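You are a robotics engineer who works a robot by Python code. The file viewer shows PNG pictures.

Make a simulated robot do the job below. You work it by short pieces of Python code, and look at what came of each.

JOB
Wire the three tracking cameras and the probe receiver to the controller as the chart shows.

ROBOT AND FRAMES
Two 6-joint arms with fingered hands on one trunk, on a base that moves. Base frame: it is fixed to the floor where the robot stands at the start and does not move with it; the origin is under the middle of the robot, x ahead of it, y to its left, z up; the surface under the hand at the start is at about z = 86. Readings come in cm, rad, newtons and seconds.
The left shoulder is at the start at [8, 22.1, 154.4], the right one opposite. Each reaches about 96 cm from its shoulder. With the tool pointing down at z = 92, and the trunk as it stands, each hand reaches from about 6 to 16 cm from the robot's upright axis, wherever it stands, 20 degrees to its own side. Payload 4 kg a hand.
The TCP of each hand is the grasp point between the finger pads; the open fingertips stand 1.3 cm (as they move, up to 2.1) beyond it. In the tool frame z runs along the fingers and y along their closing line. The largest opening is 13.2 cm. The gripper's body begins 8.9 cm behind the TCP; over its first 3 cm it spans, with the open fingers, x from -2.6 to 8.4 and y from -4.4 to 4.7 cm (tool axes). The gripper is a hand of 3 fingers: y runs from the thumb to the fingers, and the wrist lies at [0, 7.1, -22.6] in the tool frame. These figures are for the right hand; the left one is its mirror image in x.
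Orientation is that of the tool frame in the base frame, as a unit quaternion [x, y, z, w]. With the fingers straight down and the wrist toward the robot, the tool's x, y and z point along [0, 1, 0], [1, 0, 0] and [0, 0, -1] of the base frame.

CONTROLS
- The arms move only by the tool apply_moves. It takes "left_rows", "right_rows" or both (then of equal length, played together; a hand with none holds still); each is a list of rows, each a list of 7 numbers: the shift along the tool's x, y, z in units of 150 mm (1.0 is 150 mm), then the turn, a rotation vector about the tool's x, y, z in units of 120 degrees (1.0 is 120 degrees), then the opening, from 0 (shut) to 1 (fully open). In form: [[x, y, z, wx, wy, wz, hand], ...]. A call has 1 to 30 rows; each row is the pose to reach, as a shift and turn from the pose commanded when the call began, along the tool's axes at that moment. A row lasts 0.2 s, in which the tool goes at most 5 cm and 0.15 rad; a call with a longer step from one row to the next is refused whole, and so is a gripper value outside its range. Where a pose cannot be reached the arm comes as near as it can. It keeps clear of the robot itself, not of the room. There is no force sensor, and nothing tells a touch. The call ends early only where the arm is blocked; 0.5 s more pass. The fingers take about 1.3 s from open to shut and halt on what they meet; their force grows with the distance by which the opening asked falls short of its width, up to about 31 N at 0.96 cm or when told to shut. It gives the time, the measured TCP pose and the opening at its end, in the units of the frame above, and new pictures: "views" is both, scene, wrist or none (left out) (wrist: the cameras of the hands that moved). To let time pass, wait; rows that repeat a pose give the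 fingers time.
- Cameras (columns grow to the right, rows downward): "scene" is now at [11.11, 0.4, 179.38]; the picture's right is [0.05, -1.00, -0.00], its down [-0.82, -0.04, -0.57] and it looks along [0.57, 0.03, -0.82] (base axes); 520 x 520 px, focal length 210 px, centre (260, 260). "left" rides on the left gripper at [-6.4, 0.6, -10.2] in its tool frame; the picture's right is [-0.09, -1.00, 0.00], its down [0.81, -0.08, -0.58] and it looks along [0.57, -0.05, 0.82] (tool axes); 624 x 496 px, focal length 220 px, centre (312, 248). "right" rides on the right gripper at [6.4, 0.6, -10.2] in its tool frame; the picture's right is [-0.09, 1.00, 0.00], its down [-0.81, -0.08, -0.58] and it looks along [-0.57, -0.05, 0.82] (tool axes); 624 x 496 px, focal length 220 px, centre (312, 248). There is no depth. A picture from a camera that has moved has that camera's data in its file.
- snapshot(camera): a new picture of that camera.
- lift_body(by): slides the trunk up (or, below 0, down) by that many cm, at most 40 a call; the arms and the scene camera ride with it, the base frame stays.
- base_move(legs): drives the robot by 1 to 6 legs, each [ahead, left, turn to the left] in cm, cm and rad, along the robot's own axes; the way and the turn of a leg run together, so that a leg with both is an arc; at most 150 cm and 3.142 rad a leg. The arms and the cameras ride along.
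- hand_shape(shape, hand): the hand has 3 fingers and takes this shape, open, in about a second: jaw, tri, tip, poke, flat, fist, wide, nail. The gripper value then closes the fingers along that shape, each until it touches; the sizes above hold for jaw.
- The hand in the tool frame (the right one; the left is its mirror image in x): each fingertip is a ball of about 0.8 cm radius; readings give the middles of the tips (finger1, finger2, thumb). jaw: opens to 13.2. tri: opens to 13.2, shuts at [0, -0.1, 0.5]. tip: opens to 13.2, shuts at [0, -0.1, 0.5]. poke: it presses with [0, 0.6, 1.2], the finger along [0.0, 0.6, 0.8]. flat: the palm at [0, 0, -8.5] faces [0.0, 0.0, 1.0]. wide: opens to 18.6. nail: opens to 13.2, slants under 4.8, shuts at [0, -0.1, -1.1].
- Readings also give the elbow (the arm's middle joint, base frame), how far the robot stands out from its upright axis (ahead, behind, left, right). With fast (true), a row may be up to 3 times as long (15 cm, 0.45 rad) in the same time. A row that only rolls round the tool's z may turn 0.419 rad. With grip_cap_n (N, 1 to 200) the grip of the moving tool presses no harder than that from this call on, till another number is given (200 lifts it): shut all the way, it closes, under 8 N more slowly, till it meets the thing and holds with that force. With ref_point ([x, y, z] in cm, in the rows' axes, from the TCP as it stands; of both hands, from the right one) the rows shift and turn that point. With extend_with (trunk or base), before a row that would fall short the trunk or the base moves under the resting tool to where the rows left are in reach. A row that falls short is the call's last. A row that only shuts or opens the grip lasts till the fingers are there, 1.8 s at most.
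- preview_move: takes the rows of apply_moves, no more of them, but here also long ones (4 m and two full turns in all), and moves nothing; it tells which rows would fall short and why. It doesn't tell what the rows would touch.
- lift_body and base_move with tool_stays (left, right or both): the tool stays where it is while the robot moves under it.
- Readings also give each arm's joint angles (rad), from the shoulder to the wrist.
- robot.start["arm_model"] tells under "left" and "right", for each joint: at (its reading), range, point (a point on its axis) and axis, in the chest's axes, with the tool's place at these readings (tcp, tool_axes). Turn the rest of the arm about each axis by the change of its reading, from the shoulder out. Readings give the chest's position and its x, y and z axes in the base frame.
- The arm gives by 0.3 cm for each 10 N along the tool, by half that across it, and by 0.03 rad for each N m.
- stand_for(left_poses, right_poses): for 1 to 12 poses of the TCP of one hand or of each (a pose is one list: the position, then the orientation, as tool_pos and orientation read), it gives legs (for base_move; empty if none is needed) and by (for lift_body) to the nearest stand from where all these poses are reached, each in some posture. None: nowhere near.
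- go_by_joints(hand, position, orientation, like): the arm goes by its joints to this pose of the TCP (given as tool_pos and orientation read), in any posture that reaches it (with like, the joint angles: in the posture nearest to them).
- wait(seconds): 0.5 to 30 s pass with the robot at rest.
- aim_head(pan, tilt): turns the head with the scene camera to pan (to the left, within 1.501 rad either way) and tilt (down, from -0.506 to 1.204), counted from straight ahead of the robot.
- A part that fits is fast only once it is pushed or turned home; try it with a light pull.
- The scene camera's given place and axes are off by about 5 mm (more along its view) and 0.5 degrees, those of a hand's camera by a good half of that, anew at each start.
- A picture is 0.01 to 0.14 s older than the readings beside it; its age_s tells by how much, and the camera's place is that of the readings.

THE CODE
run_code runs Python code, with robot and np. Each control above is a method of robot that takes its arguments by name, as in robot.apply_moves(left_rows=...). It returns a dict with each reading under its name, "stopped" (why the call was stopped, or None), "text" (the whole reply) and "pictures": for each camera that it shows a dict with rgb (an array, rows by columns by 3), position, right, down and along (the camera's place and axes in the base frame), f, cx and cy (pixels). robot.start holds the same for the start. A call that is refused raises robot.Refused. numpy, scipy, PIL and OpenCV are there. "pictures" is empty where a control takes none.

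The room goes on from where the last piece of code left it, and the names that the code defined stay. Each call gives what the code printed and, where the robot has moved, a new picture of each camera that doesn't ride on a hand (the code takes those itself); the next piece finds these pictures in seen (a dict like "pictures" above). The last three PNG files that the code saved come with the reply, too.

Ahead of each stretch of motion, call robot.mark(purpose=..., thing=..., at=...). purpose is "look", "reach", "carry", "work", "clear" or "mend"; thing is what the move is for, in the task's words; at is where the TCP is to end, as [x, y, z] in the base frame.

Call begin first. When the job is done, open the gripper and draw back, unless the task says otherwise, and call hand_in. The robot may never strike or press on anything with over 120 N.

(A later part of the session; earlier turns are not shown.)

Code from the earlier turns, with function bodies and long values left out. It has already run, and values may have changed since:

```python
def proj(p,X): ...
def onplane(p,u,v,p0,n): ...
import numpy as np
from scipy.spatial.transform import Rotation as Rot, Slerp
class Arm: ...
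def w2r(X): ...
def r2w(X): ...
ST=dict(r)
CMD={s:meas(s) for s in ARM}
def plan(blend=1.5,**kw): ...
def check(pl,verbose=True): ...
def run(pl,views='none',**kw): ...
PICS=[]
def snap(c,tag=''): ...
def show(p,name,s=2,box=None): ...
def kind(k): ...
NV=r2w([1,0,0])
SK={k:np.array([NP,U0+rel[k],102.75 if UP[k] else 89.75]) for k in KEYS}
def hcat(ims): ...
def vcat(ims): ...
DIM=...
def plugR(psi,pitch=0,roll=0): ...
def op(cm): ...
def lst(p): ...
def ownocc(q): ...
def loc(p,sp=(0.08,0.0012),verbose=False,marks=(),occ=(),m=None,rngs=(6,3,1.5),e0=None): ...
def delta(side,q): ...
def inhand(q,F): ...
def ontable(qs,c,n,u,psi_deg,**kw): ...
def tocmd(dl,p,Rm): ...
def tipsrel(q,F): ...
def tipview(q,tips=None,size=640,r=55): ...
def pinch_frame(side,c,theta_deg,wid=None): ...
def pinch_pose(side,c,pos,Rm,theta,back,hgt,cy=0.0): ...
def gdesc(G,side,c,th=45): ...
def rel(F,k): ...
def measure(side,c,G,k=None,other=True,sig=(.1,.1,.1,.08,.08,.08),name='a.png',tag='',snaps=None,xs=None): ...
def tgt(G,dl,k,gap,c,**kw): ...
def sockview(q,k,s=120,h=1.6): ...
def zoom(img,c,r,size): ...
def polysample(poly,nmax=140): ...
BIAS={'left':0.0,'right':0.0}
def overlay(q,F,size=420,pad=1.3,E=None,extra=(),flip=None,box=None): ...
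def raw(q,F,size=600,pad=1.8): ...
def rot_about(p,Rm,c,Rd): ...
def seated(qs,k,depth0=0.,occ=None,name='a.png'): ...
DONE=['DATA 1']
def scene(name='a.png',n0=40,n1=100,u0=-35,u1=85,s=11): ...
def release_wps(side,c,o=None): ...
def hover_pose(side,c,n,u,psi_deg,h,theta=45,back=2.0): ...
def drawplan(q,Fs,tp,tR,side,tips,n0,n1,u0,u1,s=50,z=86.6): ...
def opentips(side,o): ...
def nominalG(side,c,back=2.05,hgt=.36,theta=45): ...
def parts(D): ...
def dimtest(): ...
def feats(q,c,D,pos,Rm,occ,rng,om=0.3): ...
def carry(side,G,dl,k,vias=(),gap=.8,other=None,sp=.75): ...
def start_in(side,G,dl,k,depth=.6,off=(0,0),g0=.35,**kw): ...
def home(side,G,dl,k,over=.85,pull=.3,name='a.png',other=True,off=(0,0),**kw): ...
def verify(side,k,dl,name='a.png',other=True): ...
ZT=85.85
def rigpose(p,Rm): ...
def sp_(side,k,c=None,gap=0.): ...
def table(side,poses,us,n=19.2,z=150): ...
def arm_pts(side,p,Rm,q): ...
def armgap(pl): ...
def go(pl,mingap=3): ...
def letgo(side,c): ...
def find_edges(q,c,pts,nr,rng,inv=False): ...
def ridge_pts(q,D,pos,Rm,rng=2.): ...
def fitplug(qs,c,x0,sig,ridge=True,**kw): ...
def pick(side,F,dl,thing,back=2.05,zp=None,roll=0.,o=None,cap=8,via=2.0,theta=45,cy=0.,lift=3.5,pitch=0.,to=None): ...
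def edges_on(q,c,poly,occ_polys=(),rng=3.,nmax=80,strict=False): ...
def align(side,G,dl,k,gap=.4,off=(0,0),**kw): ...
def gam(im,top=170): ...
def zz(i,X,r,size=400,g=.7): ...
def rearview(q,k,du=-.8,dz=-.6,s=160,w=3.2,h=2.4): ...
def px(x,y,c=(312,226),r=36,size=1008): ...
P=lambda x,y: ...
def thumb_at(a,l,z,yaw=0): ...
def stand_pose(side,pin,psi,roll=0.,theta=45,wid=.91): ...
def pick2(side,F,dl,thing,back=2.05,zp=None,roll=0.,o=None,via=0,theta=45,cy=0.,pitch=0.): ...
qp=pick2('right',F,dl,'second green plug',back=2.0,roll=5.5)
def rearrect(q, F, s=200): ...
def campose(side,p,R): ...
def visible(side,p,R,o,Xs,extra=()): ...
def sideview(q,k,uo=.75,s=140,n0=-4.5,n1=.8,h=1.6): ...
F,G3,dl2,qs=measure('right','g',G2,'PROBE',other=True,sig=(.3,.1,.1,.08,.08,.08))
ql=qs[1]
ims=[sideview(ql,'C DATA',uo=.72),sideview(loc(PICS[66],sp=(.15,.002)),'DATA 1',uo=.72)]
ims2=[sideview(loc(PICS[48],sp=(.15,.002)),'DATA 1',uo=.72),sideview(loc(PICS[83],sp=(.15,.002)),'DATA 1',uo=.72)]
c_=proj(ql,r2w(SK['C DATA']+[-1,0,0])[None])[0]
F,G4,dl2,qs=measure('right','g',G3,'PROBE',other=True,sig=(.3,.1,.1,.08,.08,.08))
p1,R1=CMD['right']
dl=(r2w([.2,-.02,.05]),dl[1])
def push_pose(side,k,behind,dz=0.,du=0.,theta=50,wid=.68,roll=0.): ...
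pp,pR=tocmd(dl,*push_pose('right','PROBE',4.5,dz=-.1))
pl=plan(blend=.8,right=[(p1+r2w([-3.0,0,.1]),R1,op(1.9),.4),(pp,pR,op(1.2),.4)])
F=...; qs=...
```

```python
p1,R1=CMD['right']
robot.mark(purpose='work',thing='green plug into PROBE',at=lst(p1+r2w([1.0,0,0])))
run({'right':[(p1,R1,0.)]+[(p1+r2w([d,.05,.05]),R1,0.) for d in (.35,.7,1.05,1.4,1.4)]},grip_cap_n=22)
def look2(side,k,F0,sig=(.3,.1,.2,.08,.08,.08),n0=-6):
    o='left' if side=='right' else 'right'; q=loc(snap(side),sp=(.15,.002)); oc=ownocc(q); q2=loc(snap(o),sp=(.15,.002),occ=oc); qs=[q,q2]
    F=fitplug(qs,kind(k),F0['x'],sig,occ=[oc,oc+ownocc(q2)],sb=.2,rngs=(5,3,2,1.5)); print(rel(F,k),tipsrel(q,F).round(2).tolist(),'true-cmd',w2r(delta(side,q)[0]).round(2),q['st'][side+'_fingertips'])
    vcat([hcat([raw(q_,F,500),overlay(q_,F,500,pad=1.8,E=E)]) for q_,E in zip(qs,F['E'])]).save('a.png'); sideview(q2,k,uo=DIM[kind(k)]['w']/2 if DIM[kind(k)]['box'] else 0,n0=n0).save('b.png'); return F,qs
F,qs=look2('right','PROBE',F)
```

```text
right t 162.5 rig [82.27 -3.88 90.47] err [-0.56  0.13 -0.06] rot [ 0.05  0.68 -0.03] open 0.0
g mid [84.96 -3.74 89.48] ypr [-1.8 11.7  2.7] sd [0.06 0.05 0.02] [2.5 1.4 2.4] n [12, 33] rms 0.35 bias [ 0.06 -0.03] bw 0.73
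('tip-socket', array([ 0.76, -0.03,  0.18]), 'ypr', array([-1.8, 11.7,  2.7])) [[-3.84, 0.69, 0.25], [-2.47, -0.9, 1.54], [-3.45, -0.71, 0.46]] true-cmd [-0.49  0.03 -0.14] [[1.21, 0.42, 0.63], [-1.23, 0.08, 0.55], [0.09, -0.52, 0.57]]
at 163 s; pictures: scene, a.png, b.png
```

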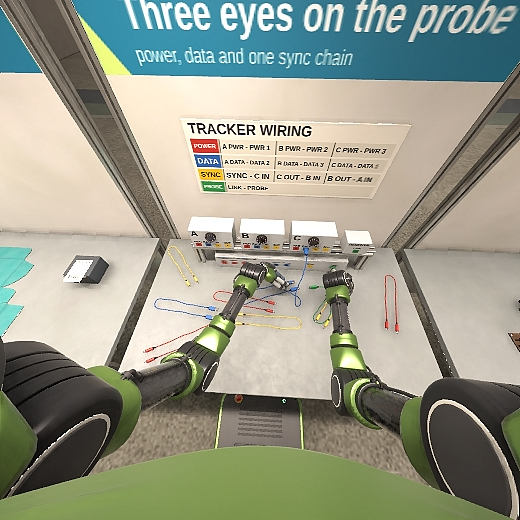

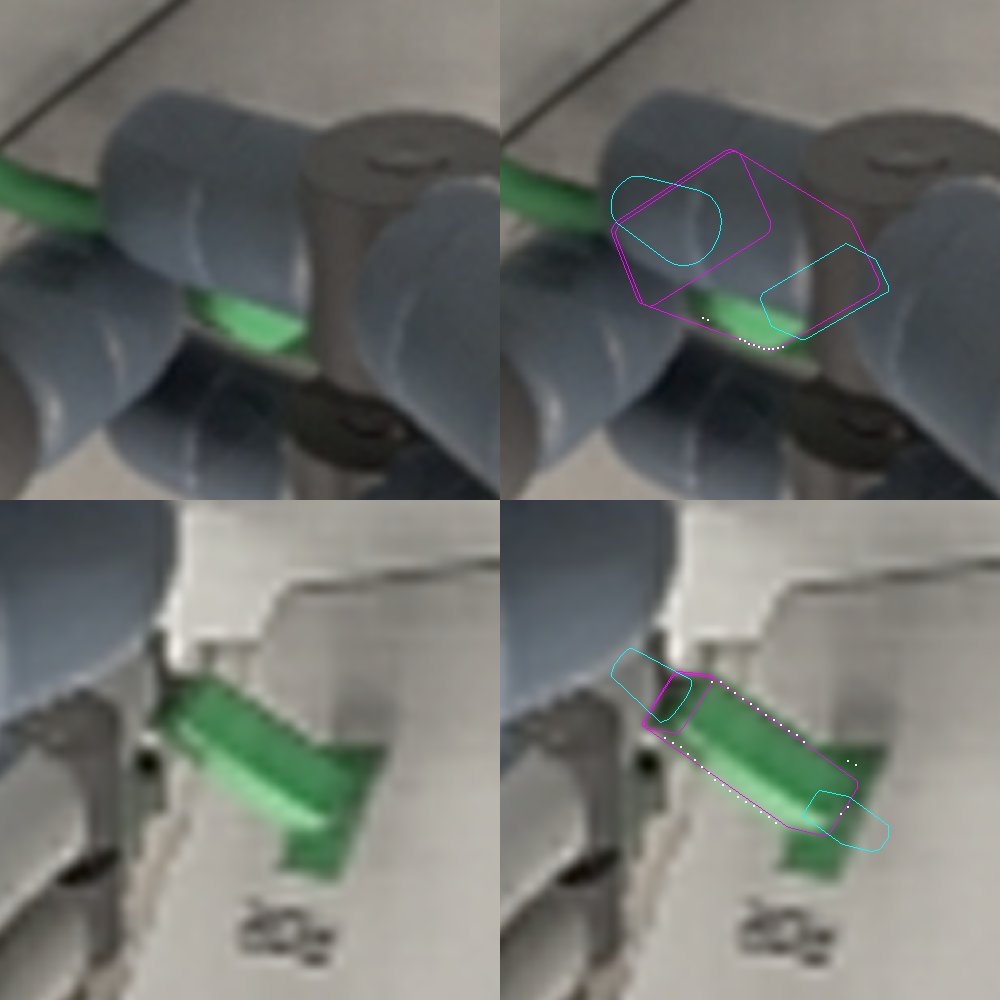

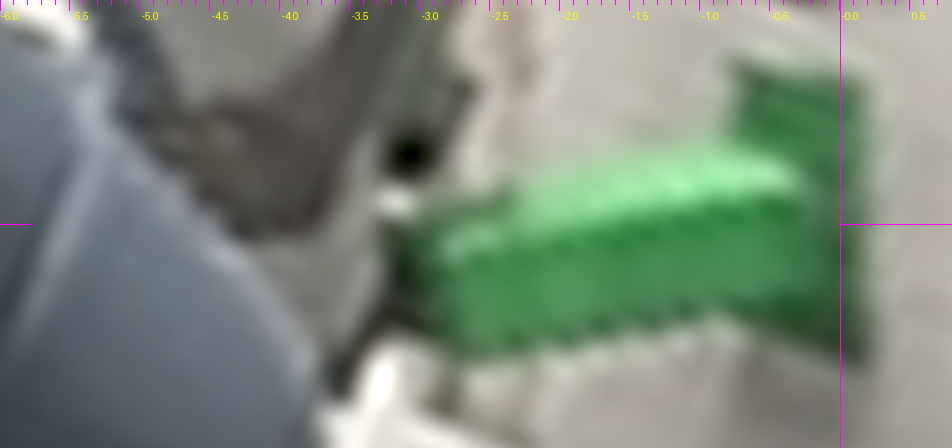

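```python
p1,R1=CMD['right']
run({'right':[(p1+r2w(d),R1,0.) for d in ([0,0,.25],[.12,0,.5],[.25,0,.55],[.25,0,.55])]})
F,qs=look2('right','PROBE',F)
```

```text
right t 164.0 rig [82.31 -4.02 90.89] err [-0.77 -0.   -0.19] rot [0.2  1.01 0.08] open 0.0
g mid [85.09 -3.74 89.72] ypr [-0.4  5.9  0.1] sd [0.13 0.1  0.02] [3.9 1.7 1.5] n [0, 31] rms 0.38 bias [-0.01  0.  ] bw 0.73
('tip-socket', array([0.92, 0.02, 0.2 ]), 'ypr', array([-0.4,  5.9,  0.1])) [[-3.91, 0.67, 0.35], [-2.73, -0.97, 1.68], [-3.45, -0.69, 0.53]] true-cmd [-0.58  0.07 -0.19] [[1.17, 0.3, 0.51], [-1.22, -0.03, 0.41], [0.02, -0.54, 0.53]]
at 164 s; pictures: scene, a.png, b.png
```

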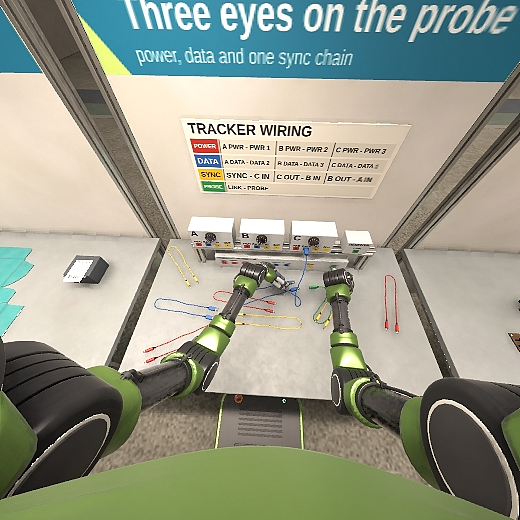

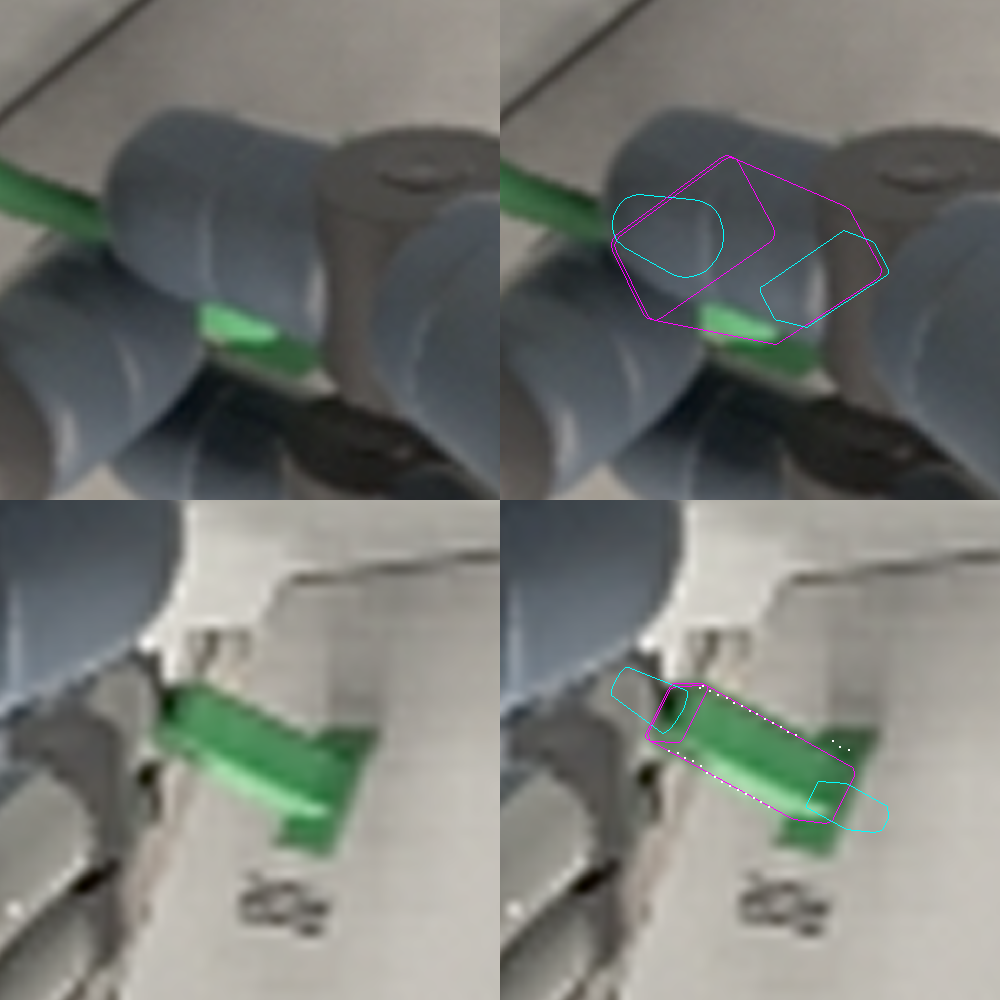

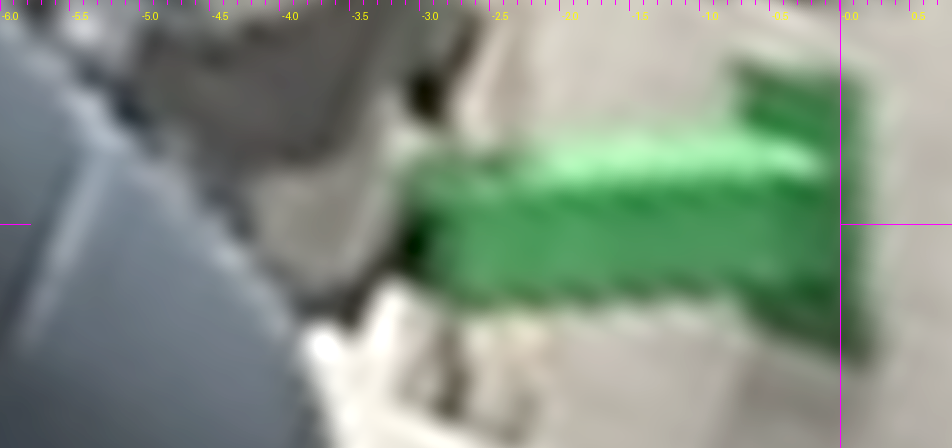

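```python
p1,R1=CMD['right']
robot.mark(purpose='work',thing='green plug in PROBE: light pull',at=lst(p1+r2w([-1.,0,0])))
run({'right':[(p1+r2w(d),R1,0.) for d in ([-.5,0,-.05],[-1.05,0,-.1])]})
F,qs=look2('right','PROBE',F)
qsn=scene('c.png',n0=50,n1=90,u0=-25,u1=55,s=15)
```

```text
right t 165.1 rig [82.36 -3.92 91.04] err [0.33 0.09 0.06] rot [0.13 0.25 0.19] open 0.0
g mid [85.21 -3.74 89.76] ypr [ 0.8  3.4 -0.6] sd [0.13 0.1  0.02] [4.3 1.6 2.9] n [0, 31] rms 0.44 bias [0.02 0.  ] bw 0.73
('tip-socket', array([1.05, 0.07, 0.14]), 'ypr', array([ 0.8,  3.4, -0.6])) [[-4.09, 0.71, 0.38], [-3.03, -0.96, 1.76], [-3.7, -0.57, 0.71]] true-cmd [0.38 0.07 0.07] [[1.17, 0.3, 0.51], [-1.22, -0.03, 0.41], [0.0, -0.43, 0.41]]
at 165 s; pictures: scene, a.png, b.png, c.png
```

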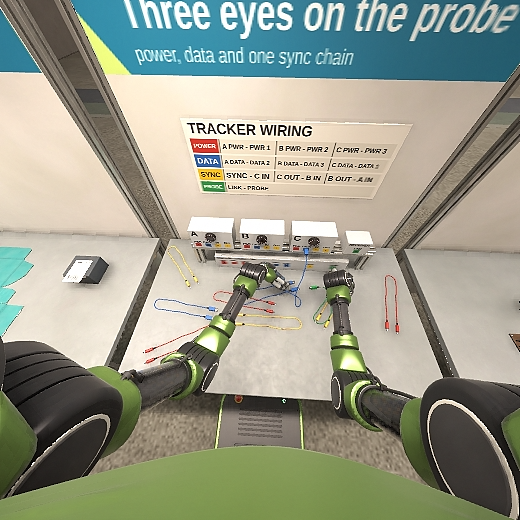

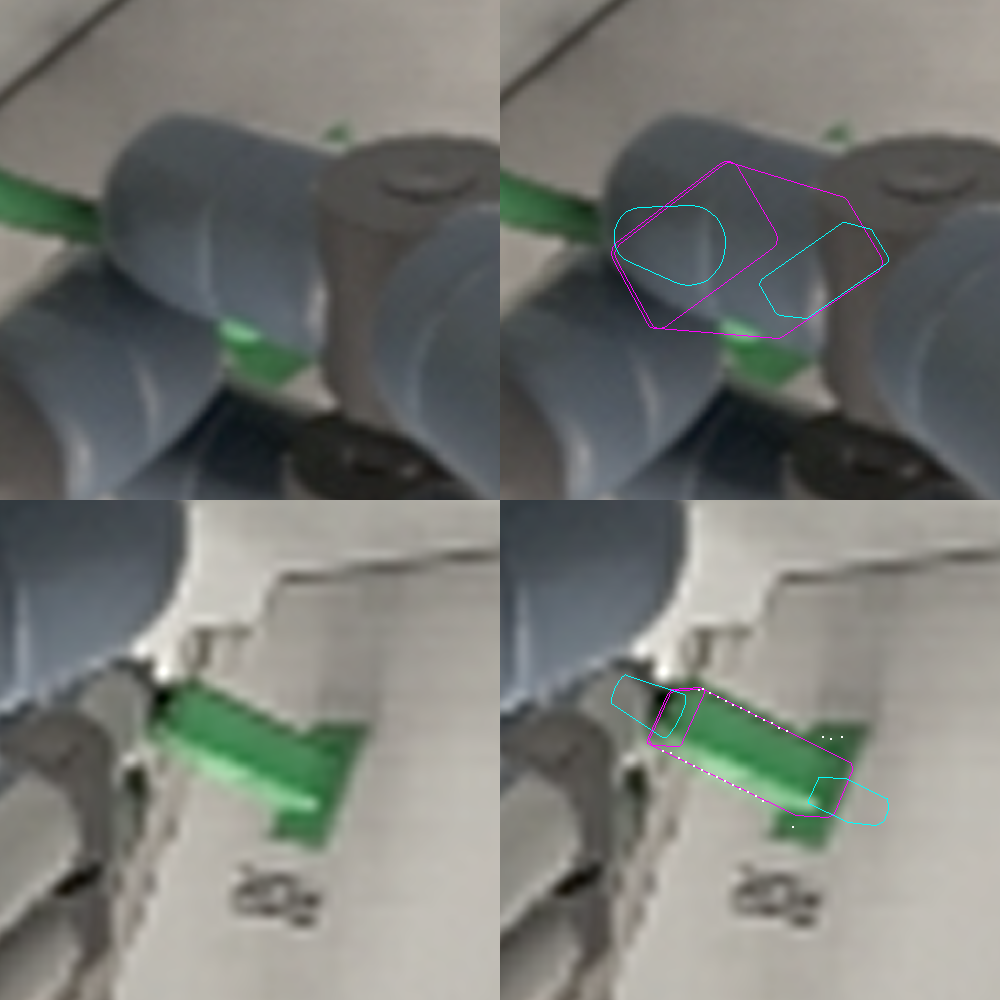

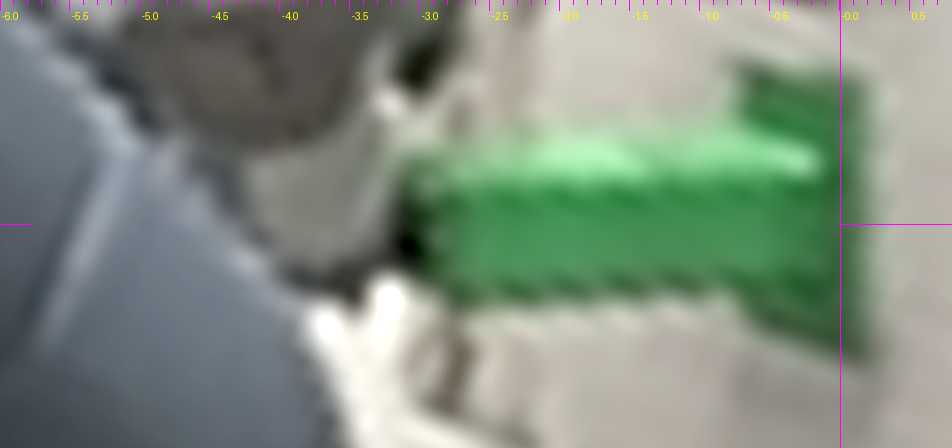

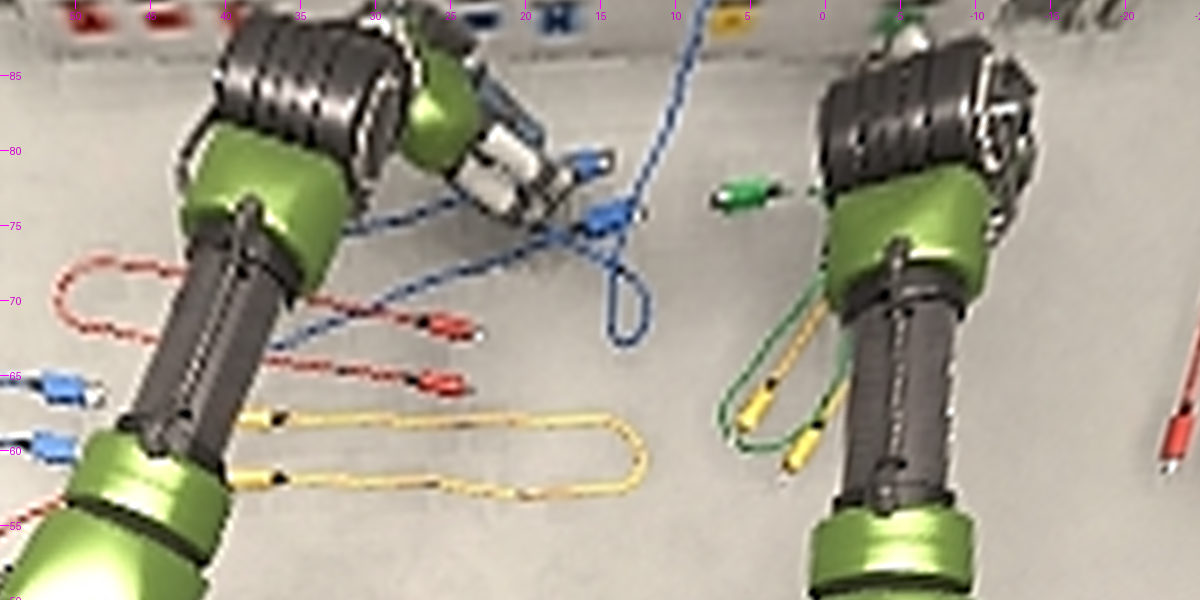

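```python
DONE.append('PROBE')
show(qs[0],'a.png',2)
ims=[]
for q_,r in ((qs[0],60),(qs[1],30),(qsn,12)):
    c_=proj(q_,r2w([77,5.3,86.5])[None])[0]; print(c_); ims.append(zoom((255*(q_['rgb']/255.)**.8).astype(np.uint8),c_,r,450))
hcat(ims).save('b.png')
```

```text
[ 434.449 -169.749]
[273.062 219.593]
[313.989 287.36 ]
at 165 s; pictures: a.png, b.png
```

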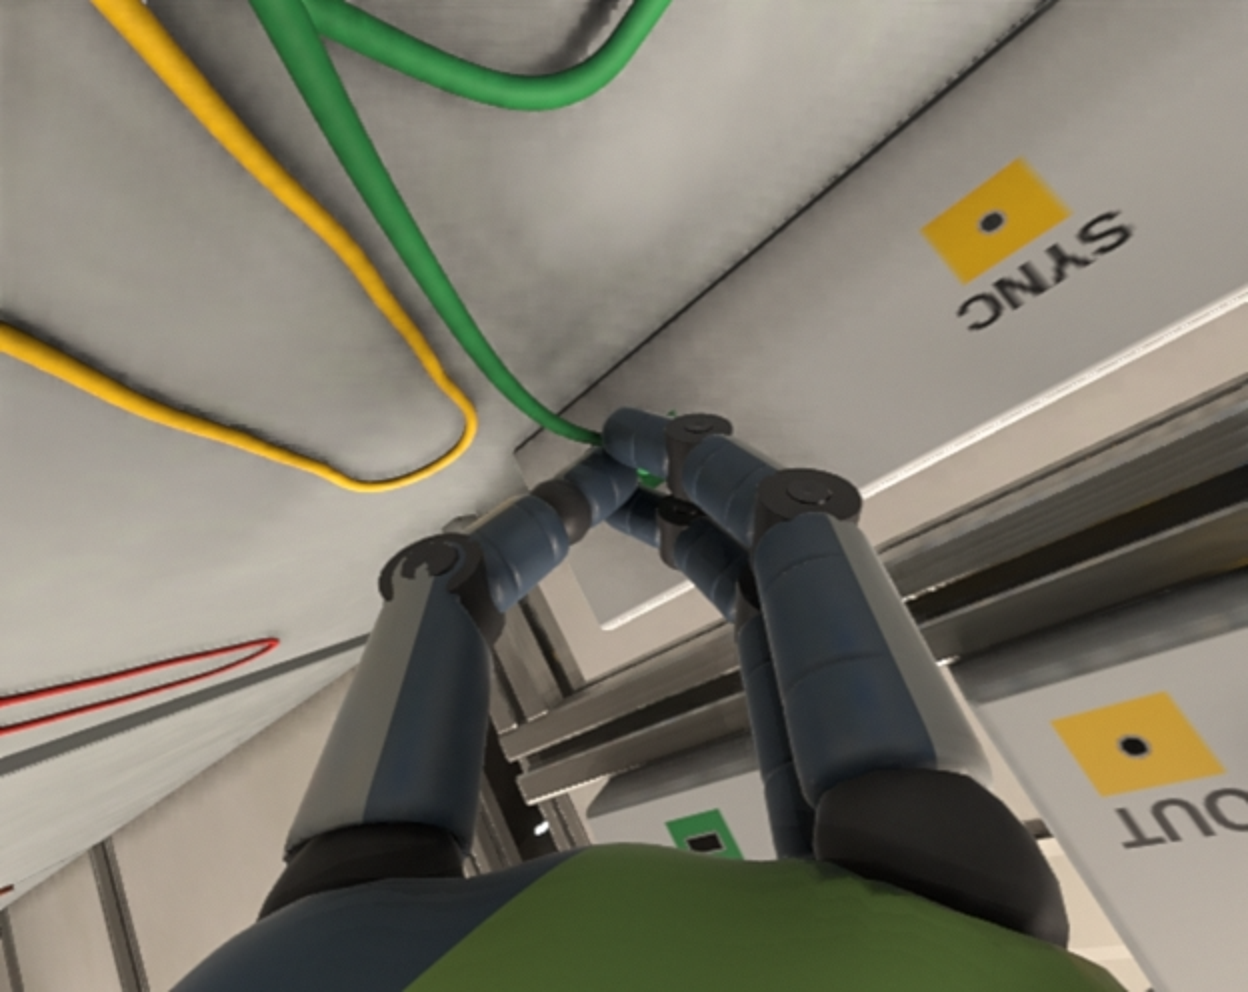

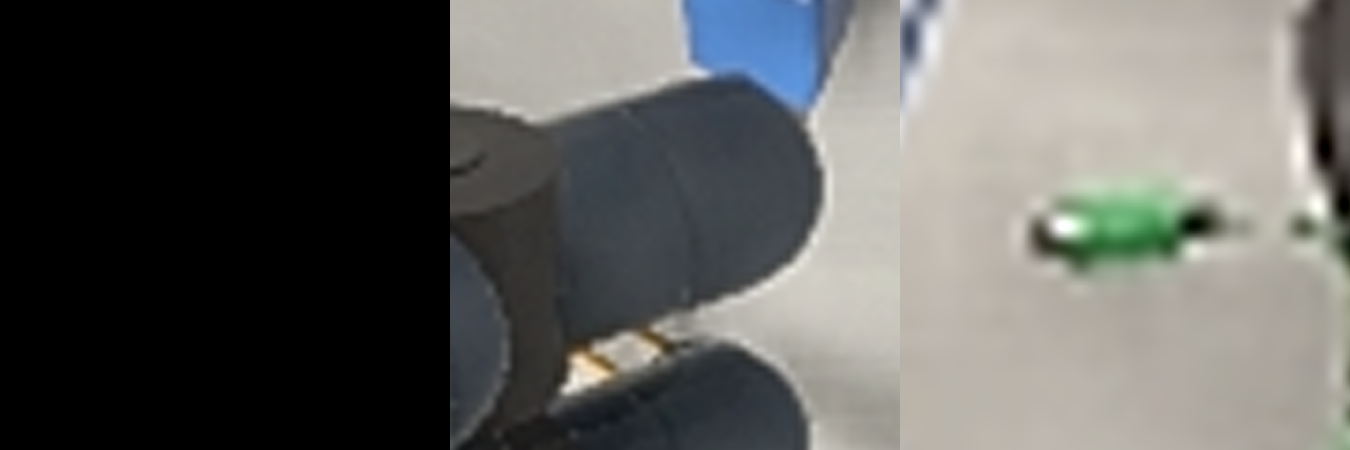

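```python
p0,R0=CMD['right']; dl=(r2w([.2,0,.08]),dl[1])
robot.mark(purpose='clear',thing='green plug in PROBE',at=lst(p0+r2w([-2,0,3])))
run({'right':[(p0+r2w([.15,0,0]),R0,op(1.2))]})
hp,hR=tocmd(dl,*hover_pose('right','g',76.6,4.8,96,3.3)); table('right',[(hp,hR)],[27.2])
Rmid=Slerp([0,1],Rot.from_matrix([R0,hR]))([.1,.8]).as_matrix()
robot.mark(purpose='reach',thing='other green plug',at=lst(hp))
pl=plan(right=[(p0+r2w([-1.2,0,2.5]),R0,op(1.8),.5),(r2w([77.5,-2,95]),Rmid[0],op(2.1),.8),(hp+r2w([-.5,-1.5,2.5]),Rmid[1],op(2.1)),(hp,hR,op(2.1),.6)])
if go(pl) is not None:
    q=loc(snap('right','hover'),sp=(.15,.002),verbose=True); show(q,'a.png',2)
    c_=proj(q,r2w([77,5.3,86.5])[None])[0]; zoom((255*(q['rgb']/255.)**.7).astype(np.uint8),c_,50,800).save('b.png')
```

```text
right t 166.0 rig [82.43 -3.91 91.22] err [0.25 0.1  0.24] rot [0.11 0.15 0.18] open 1.28
right 19.2 27.2 150 ['-0.07[0.7 -1.1 -3.1|1.3]']
right rows 19 min margin [ 1.5   1.05  0.78  2.18  0.76 -0.06] max step 0.21 end q [ 0.34  0.23  0.    1.29  0.69 -1.11 -3.06]
at 166 s; pictures: scene
```

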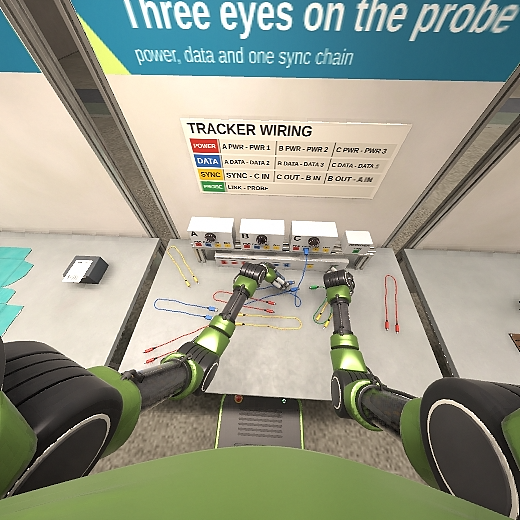

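```python
p0,R0=CMD['right']
for psi in (80,84,88,92): table('right',[hover_pose('right','g',76.6,4.8,psi,h) for h in (3.3,0.1)],[27.2,19])
hp,hR=tocmd(dl,*hover_pose('right','g',76.6,4.8,84,3.3))
Rmid=Slerp([0,1],Rot.from_matrix([R0,hR]))([.1,.8]).as_matrix()
robot.mark(purpose='reach',thing='other green plug',at=lst(hp))
pl=plan(right=[(p0+r2w([-1.2,0,2.5]),R0,op(1.8),.5),(r2w([77.5,-2,95]),Rmid[0],op(2.1),.8),(hp+r2w([-.5,-1.5,2.5]),Rmid[1],op(2.1)),(hp,hR,op(2.1),.6)])
if go(pl) is not None:
    q=loc(snap('right','hover'),sp=(.15,.002),verbose=True); show(q,'a.png',2)
    c_=proj(q,r2w([77,5.3,86.5])[None])[0]; zoom((255*(q['rgb']/255.)**.7).astype(np.uint8),c_,50,800).save('b.png')
```

```text
right 19.2 27.2 150 ['0.24[0.5 -1.0 -2.8|1.4]', '0.17[0.6 -0.9 -2.8|1.3]']
right 19.2 19 150 ['0.46[0.4 -0.9 -2.5|1.5]', '0.41[0.4 -0.8 -2.6|1.4]']
right 19.2 27.2 150 ['0.16[0.6 -1.0 -2.8|1.4]', '0.09[0.6 -0.9 -2.9|1.3]']
right 19.2 19 150 ['0.36[0.5 -0.9 -2.6|1.5]', '0.30[0.5 -0.8 -2.7|1.4]']
right 19.2 27.2 150 ['0.08[0.6 -1.0 -2.9|1.4]', '0.01[0.7 -1.0 -3.0|1.3]']
right 19.2 19 150 ['0.27[0.5 -1.0 -2.7|1.4]', '0.21[0.6 -0.9 -2.8|1.3]']
right 19.2 27.2 150 ['0.01[0.7 -1.1 -3.0|1.3]', '-0.07[0.7 -1.0 -3.1|1.2]']
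right 19.2 19 150 ['0.19[0.6 -1.0 -2.8|1.4]', '0.12[0.6 -0.9 -2.9|1.3]']
right rows 17 min margin [1.53 1.04 0.78 2.25 0.76 0.16] max step 0.21 end q [ 0.33  0.14  0.    1.41  0.58 -1.01 -2.84]
arm gap 11.3
right t 170.1 rig [76.6   3.82 90.74] err [ 0.06 -0.19  0.05] rot [ 0.36 -0.18 -0.06] open 2.13
loc right 110 6 pts 196 e [0.03 0.15 0.07] [0.07 0.01 0.11] sd [0.023 0.014 0.016] bias 0.01 rms 0.25
at 170 s; pictures: scene, a.png, b.png
```

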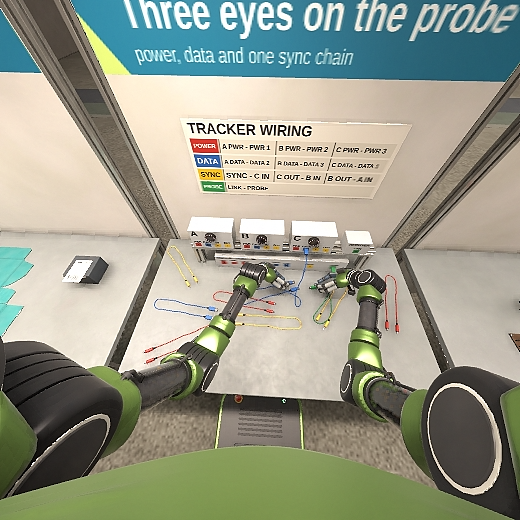

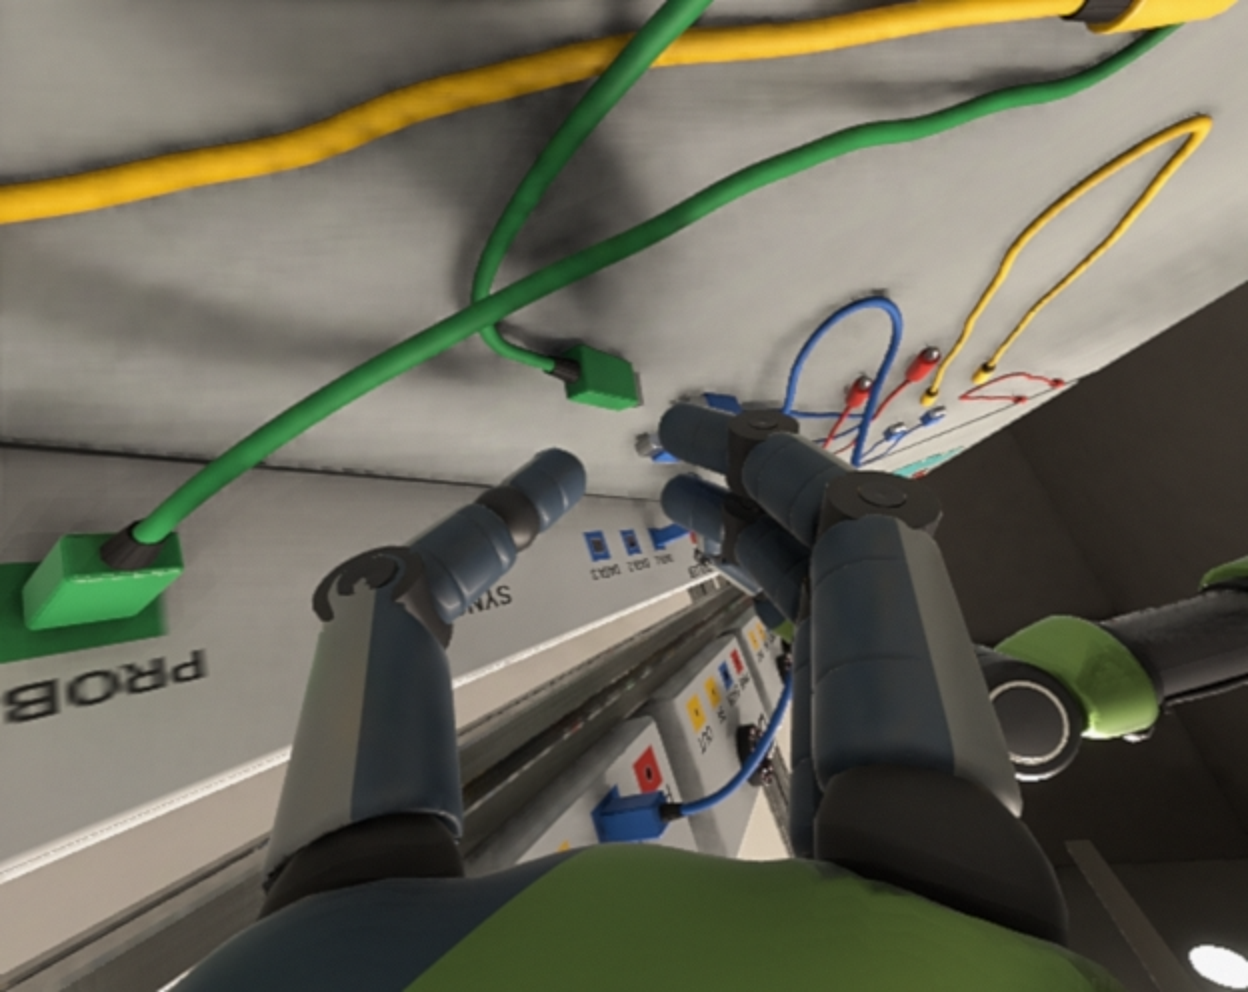

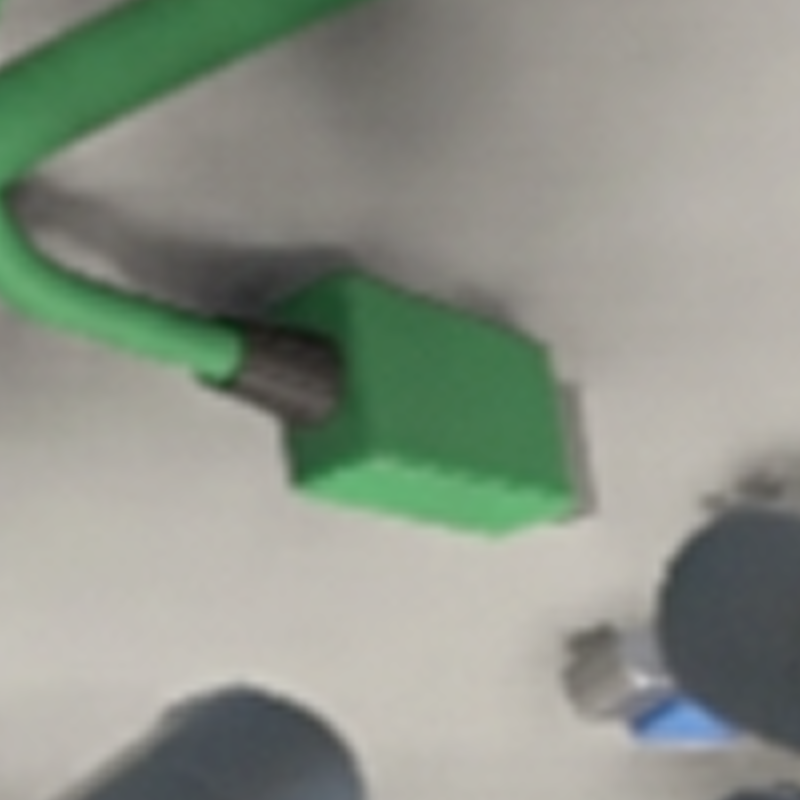

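```python
QRh=q; dlR=delta('right',q)
FGb=fitplug([q],'g',[76.9,5.2,ZT+.76,np.radians(100),0,np.pi/2],[.6,.6,.03,.2,.03,.15],occ=[ownocc(q)],ridge=False,sb=.1)
ql=loc(snap('left','hover'),sp=(.15,.002),verbose=True)
FB=ontable([ql],'b',78.8,16.8,-78); FB2=ontable([ql],'b',75.3,14.7,-71)
vcat([hcat([raw(q,FGb,450,pad=1.5),overlay(q,FGb,450,pad=1.5,E=FGb['E'][0])]),hcat([raw(ql,FB,450,pad=1.5),overlay(ql,FB,450,pad=1.5,E=FB['E'][0])])]).save('a.png')
tipview(ql).save('b.png'); print(ql['st']['left_fingertips'],w2r(delta('left',ql)[0]).round(2))
gp,gR=pinch_pose('left','b',FB['pos'],FB['R'],45,2.05,.4)
drawplan(ql,[FB,FB2],gp,gR,'left',opentips('left',2.0),70,86,10,28,45,z=86.3).save('c.png')
```

```text
g mid [76.9   5.49 86.64] ypr [ 99.2  -0.3 102. ] sd [0.02 0.05 0.03] [0.4 0.4 1.1] n [135] rms 0.23 bias [0.   0.15] bw 0.72
loc left 111 7 pts 210 e [ 0.06  0.08 -0.13] [-0.09 -0.02 -0.  ] sd [0.022 0.008 0.014] bias 0.03 rms 0.11
b mid [78.82 16.73 86.46] ypr [-75.    0.3   0. ] sd [0.01 0.03 0.01] [0.3 0.2 0.1] n [105] rms 0.26 bias [-0.19  0.  ] bw 0.71
b mid [75.37 14.76 86.46] ypr [-72.1  -0.    0. ] sd [0.01 0.04 0.01] [0.4 0.3 0.1] n [68] rms 0.58 bias [-0.2  0. ] bw 0.72
[[-1.27, 1.89, 0.59], [1.25, 1.91, 0.56], [-0.01, -1.97, 0.41]] [0.04 0.09 0.02]
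at 170 s; pictures: a.png, b.png, c.png
```

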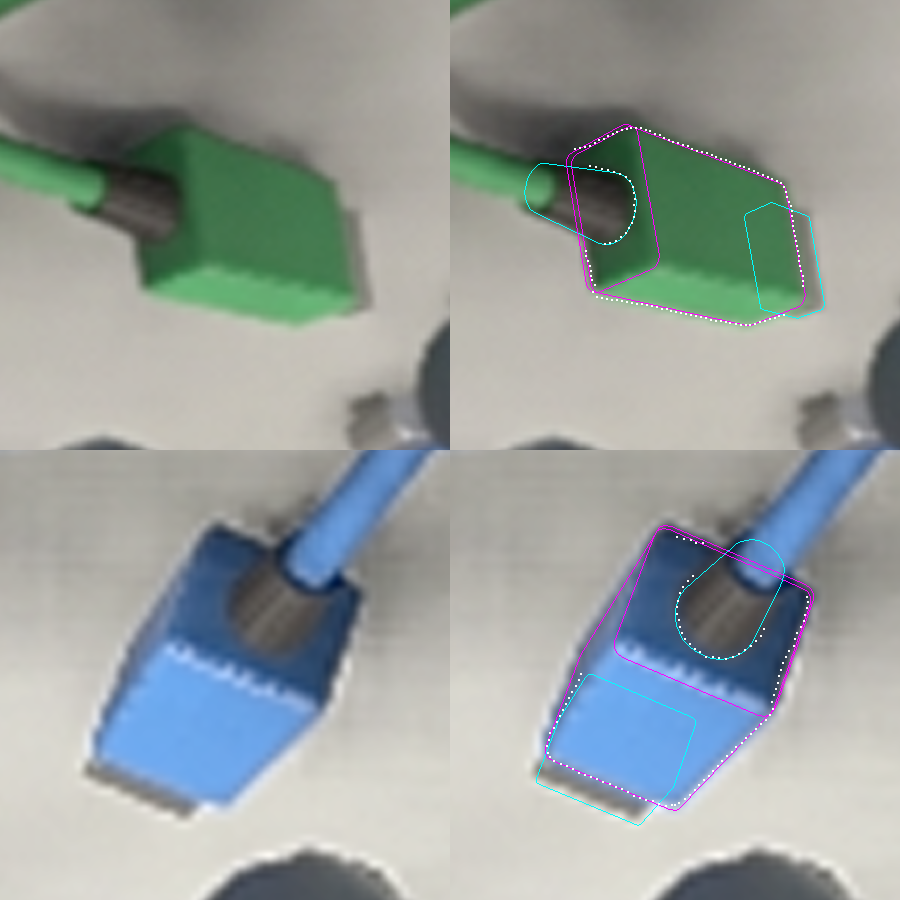

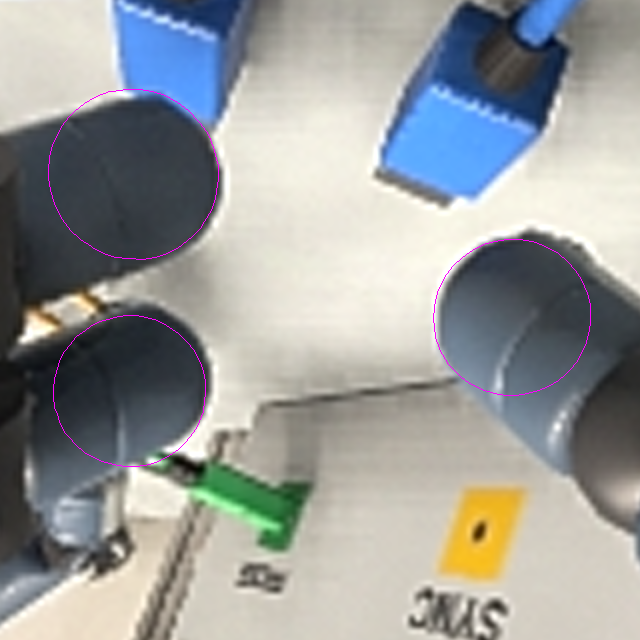

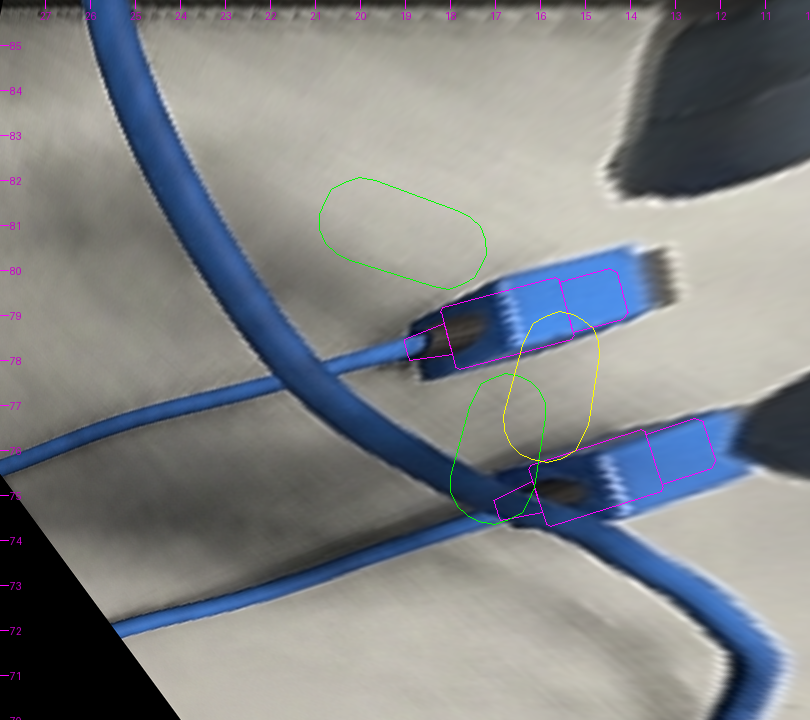

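```python
BIAS['left']=-.1
def close2(side,F,cap=9,name='a.png',ridge=True):
    gp,gR=CMD[side]; run({side:[(gp,gR,0.)]},grip_cap_n=cap); qc=loc(snap(side,'closed'),sp=(.15,.002)); c=F['c']
    Fc=fitplug([qc],c,F['x'],[.1,.1,.06,.1,.05,.1 if DIM[c]['box'] else .001],occ=[ownocc(qc)],sb=.1,rngs=(6,3,2,1.5),ridge=ridge); G=inhand(qc,Fc)
    print(ST[side+'_fingertips'],'tips rel plug',tipsrel(qc,Fc).round(2).tolist()); print(*gdesc(G,side,c))
    hcat([raw(qc,Fc,500,pad=1.8),overlay(qc,Fc,500,pad=1.8,E=Fc['E'][-1])]).save(name); return Fc,G,qc
dlL=delta('left',ql)
qp=pick2('left',FB,dlL,'blue data plug',back=2.1,zp=ZT+.97,roll=1.5,via=1.8)
Fp=ontable([ql,qp],'b',*FB['x'][:2],np.degrees(FB['x'][3])); print(tipsrel(qp,Fp).round(2).tolist())
t_=tipsrel(qp,Fp)
if abs(t_[0,1]+t_[2,1])<.7 and max(t_[0,2],t_[2,2])<.6: Fc,GL,qc=close2('left',Fp,cap=10)
else: hcat([raw(qp,Fp,500,pad=1.8),overlay(qp,Fp,500,pad=1.8)]).save('a.png')
```

```text
left t 171.5 rig [78.61 17.54 87.93] err [-0.12 -0.02  0.19] rot [ 0.07 -0.14 -0.09] open 2.1
loc left 112 7 pts 216 e [ 0.02 -0.   -0.14] [-0.    0.05 -0.02] sd [0.018 0.008 0.01 ] bias 0.05 rms 0.15
tips rel plug [[-1.8, -2.09, 0.48], [-0.21, -1.09, 2.17], [-2.19, 1.91, 0.27]]
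b mid [78.83 16.66 86.42] ypr [-75.3   0.2   0. ] sd [0.01 0.02 0.01] [0.3 0.2 0.1] n [105, 79] rms 0.28 bias [-0.17  0.  ] bw 0.71
[[-1.86, -2.09, 0.52], [-0.28, -1.08, 2.21], [-2.27, 1.91, 0.31]]
left t 172.8 rig [78.52 17.51 87.83] err [-0.22 -0.05  0.09] rot [ 0.2  -0.13 -0.01] open 0.71
b mid [78.75 16.57 86.46] ypr [-76.    1.3   3.1] sd [0.06 0.07 0.03] [1.9 0.6 1. ] n [35] rms 0.29 bias [-0.1  0. ] bw 0.73
[[-1.24, 1.39, 0.47], [1.24, 0.47, 0.37], [0.01, -1.19, 0.28]] tips rel plug [[-2.05, -1.49, 0.44], [-0.85, 0.45, 1.79], [-2.11, 1.38, 0.43]]
front face from pinch [ 2.06 -0.06 -0.31] yaw,pitch,roll [-0.7  1.3  1.7]
at 173 s; pictures: scene, a.png
```

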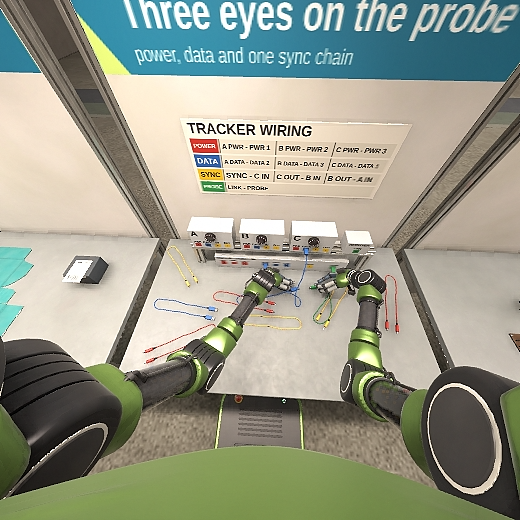

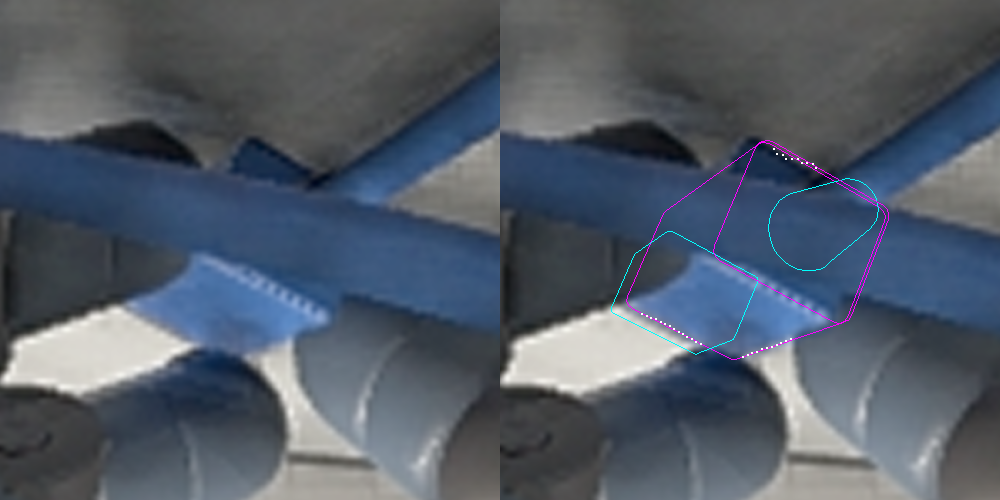

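```python
p0,R0=CMD['left']; dlL=(r2w([0,.03,.03]),np.eye(3)); tp,tR=tgt(GL,dlL,'DATA 3',.9,'b')
Rm_=Slerp([0,1],Rot.from_matrix([R0,tR]))([.08,.9]).as_matrix()
robot.mark(purpose='carry',thing='blue plug to DATA 3',at=lst(tp))
pl=plan(left=[(p0+r2w([.3,0,2.8]),Rm_[0],0.,.5),(tp+r2w([-2.2,.3,.5]),Rm_[1],0.,.9),(tp-NV*1.5,tR,0.,.5),(tp,tR,0.,.25)])
if go(pl,2) is not None:
    F,GL2,dlL2,qs=measure('left','b',GL,'DATA 3',other=True,sig=(.12,.15,.15,.08,.08,.08))
```

```text
left rows 16 min margin [1.12 1.35 0.76 2.12 0.4  1.46] max step 0.17 end q [-0.73  0.57  0.    0.8  -0.7  -1.58 -0.05]
arm gap 7.6
left t 176.6 rig [82.01 18.4  91.08] err [-0.02 -0.09  0.07] rot [ 0.03 -0.19 -0.11] open 0.64
loc left 114 9 pts 359 e [ 0.13 -0.02 -0.08] [ 0.07 -0.08 -0.06] sd [0.004 0.006 0.008] bias 0.13 rms 0.19
loc right 115 6 pts 172 e [0.03 0.11 0.11] [0.07 0.17 0.18] sd [0.025 0.015 0.021] bias -0.03 rms 0.23
b mid [82.89 18.09 89.73] ypr [0.1 1.2 1.7] sd [0.05 0.02 0.02] [0.5 0.4 0.7] n [68, 19] rms 0.2 bias [-0.    0.06] bw 0.76
tip-socket [-0.88 -0.13  0.04] ypr [0.1 1.2 1.7]
front face from pinch [ 1.99 -0.13 -0.26] yaw,pitch,roll [-0.6  2.3  3.2]
true-cmd [ 0.08 -0.03 -0.02] [ 0.16 -0.23 -0.12] tips [[-1.16, 1.34, 0.61], [1.22, 0.36, 0.32], [0.03, -1.26, 0.36]]
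at 177 s; pictures: scene, a.png
```

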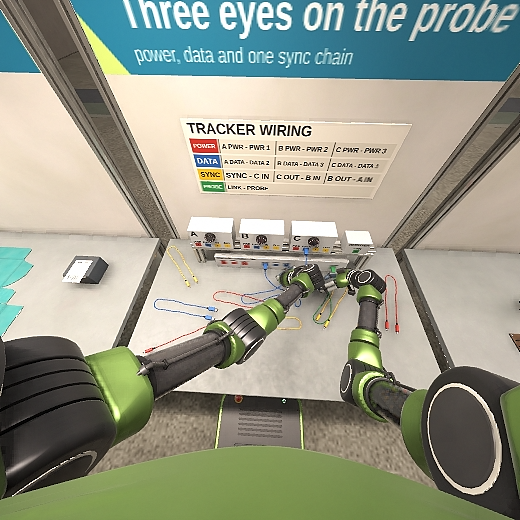

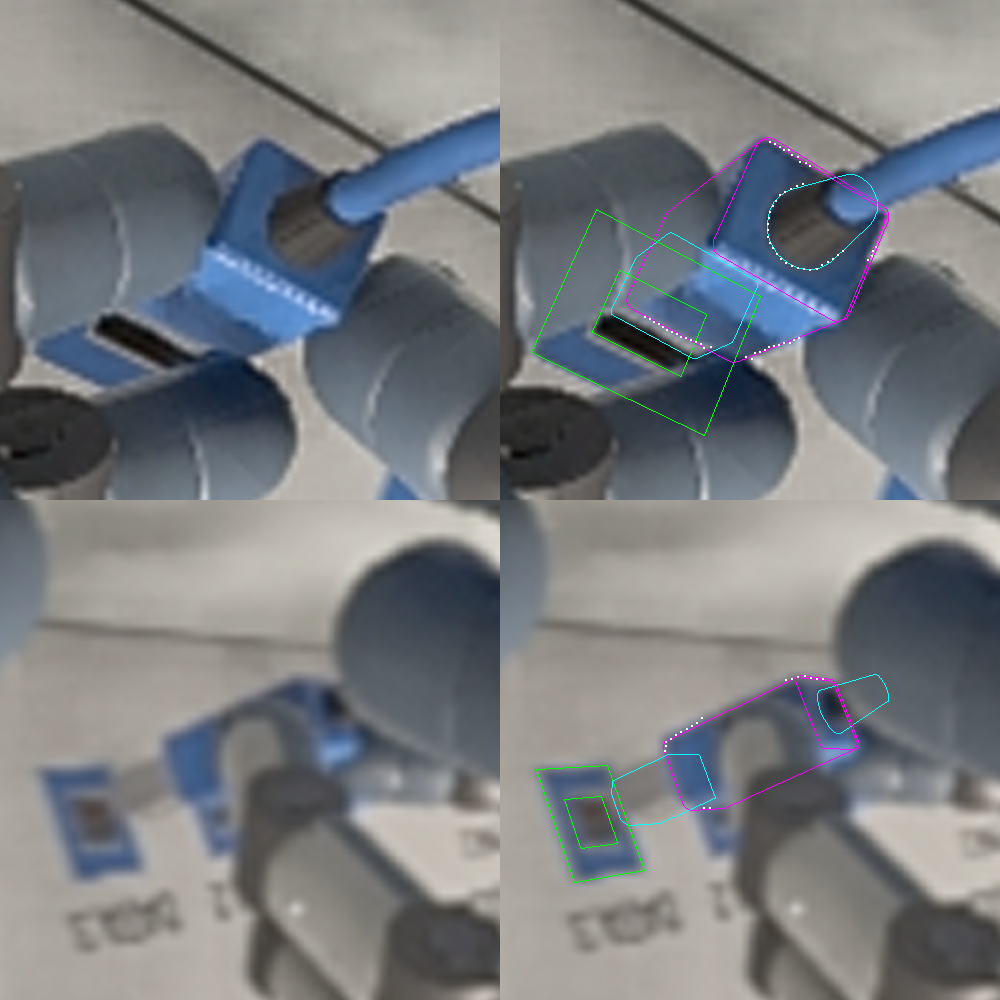

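```python
for q_,F_ in ((ql,FB),(qp,Fp),(ql,FB2)):
    P_=ridge_pts(q_,F_['D'],F_['pos'],F_['R'])
    if P_ is None: print('none'); continue
    X=np.array([onplane(q_,*p_,F_['pos']-F_['R'][:,0]*F_['D']['L'],F_['R'][:,0]) for p_ in P_]); Y=(X-F_['pos'])@F_['R']; print(len(P_),np.degrees(np.polyfit(Y[:,1],Y[:,2],1)[0]).round(1),Y[:,2].mean().round(2))
F_=fitplug(qs,'b',F['x'],[.1,.1,.1,.08,.08,.08],occ=[ownocc(qs[0]),ownocc(qs[0])+ownocc(qs[1])],sb=.2,rngs=(3,2,1.5),ridge=False); print(rel(F_,'DATA 3'))
gam(sockview(qs[0],'DATA 3',s=200,h=2.2)).save('a.png')
```

```text
16 -1.3 0.54
16 -0.4 0.49
16 -2.9 0.59
b mid [82.87 18.08 89.73] ypr [-0.1  1.2  1.3] sd [0.05 0.02 0.02] [0.5 0.4 1.4] n [67, 19] rms 0.17 bias [0.03 0.08] bw 0.76
('tip-socket', array([-0.89, -0.15,  0.04]), 'ypr', array([-0.1,  1.2,  1.3]))
at 177 s; pictures: a.png
```

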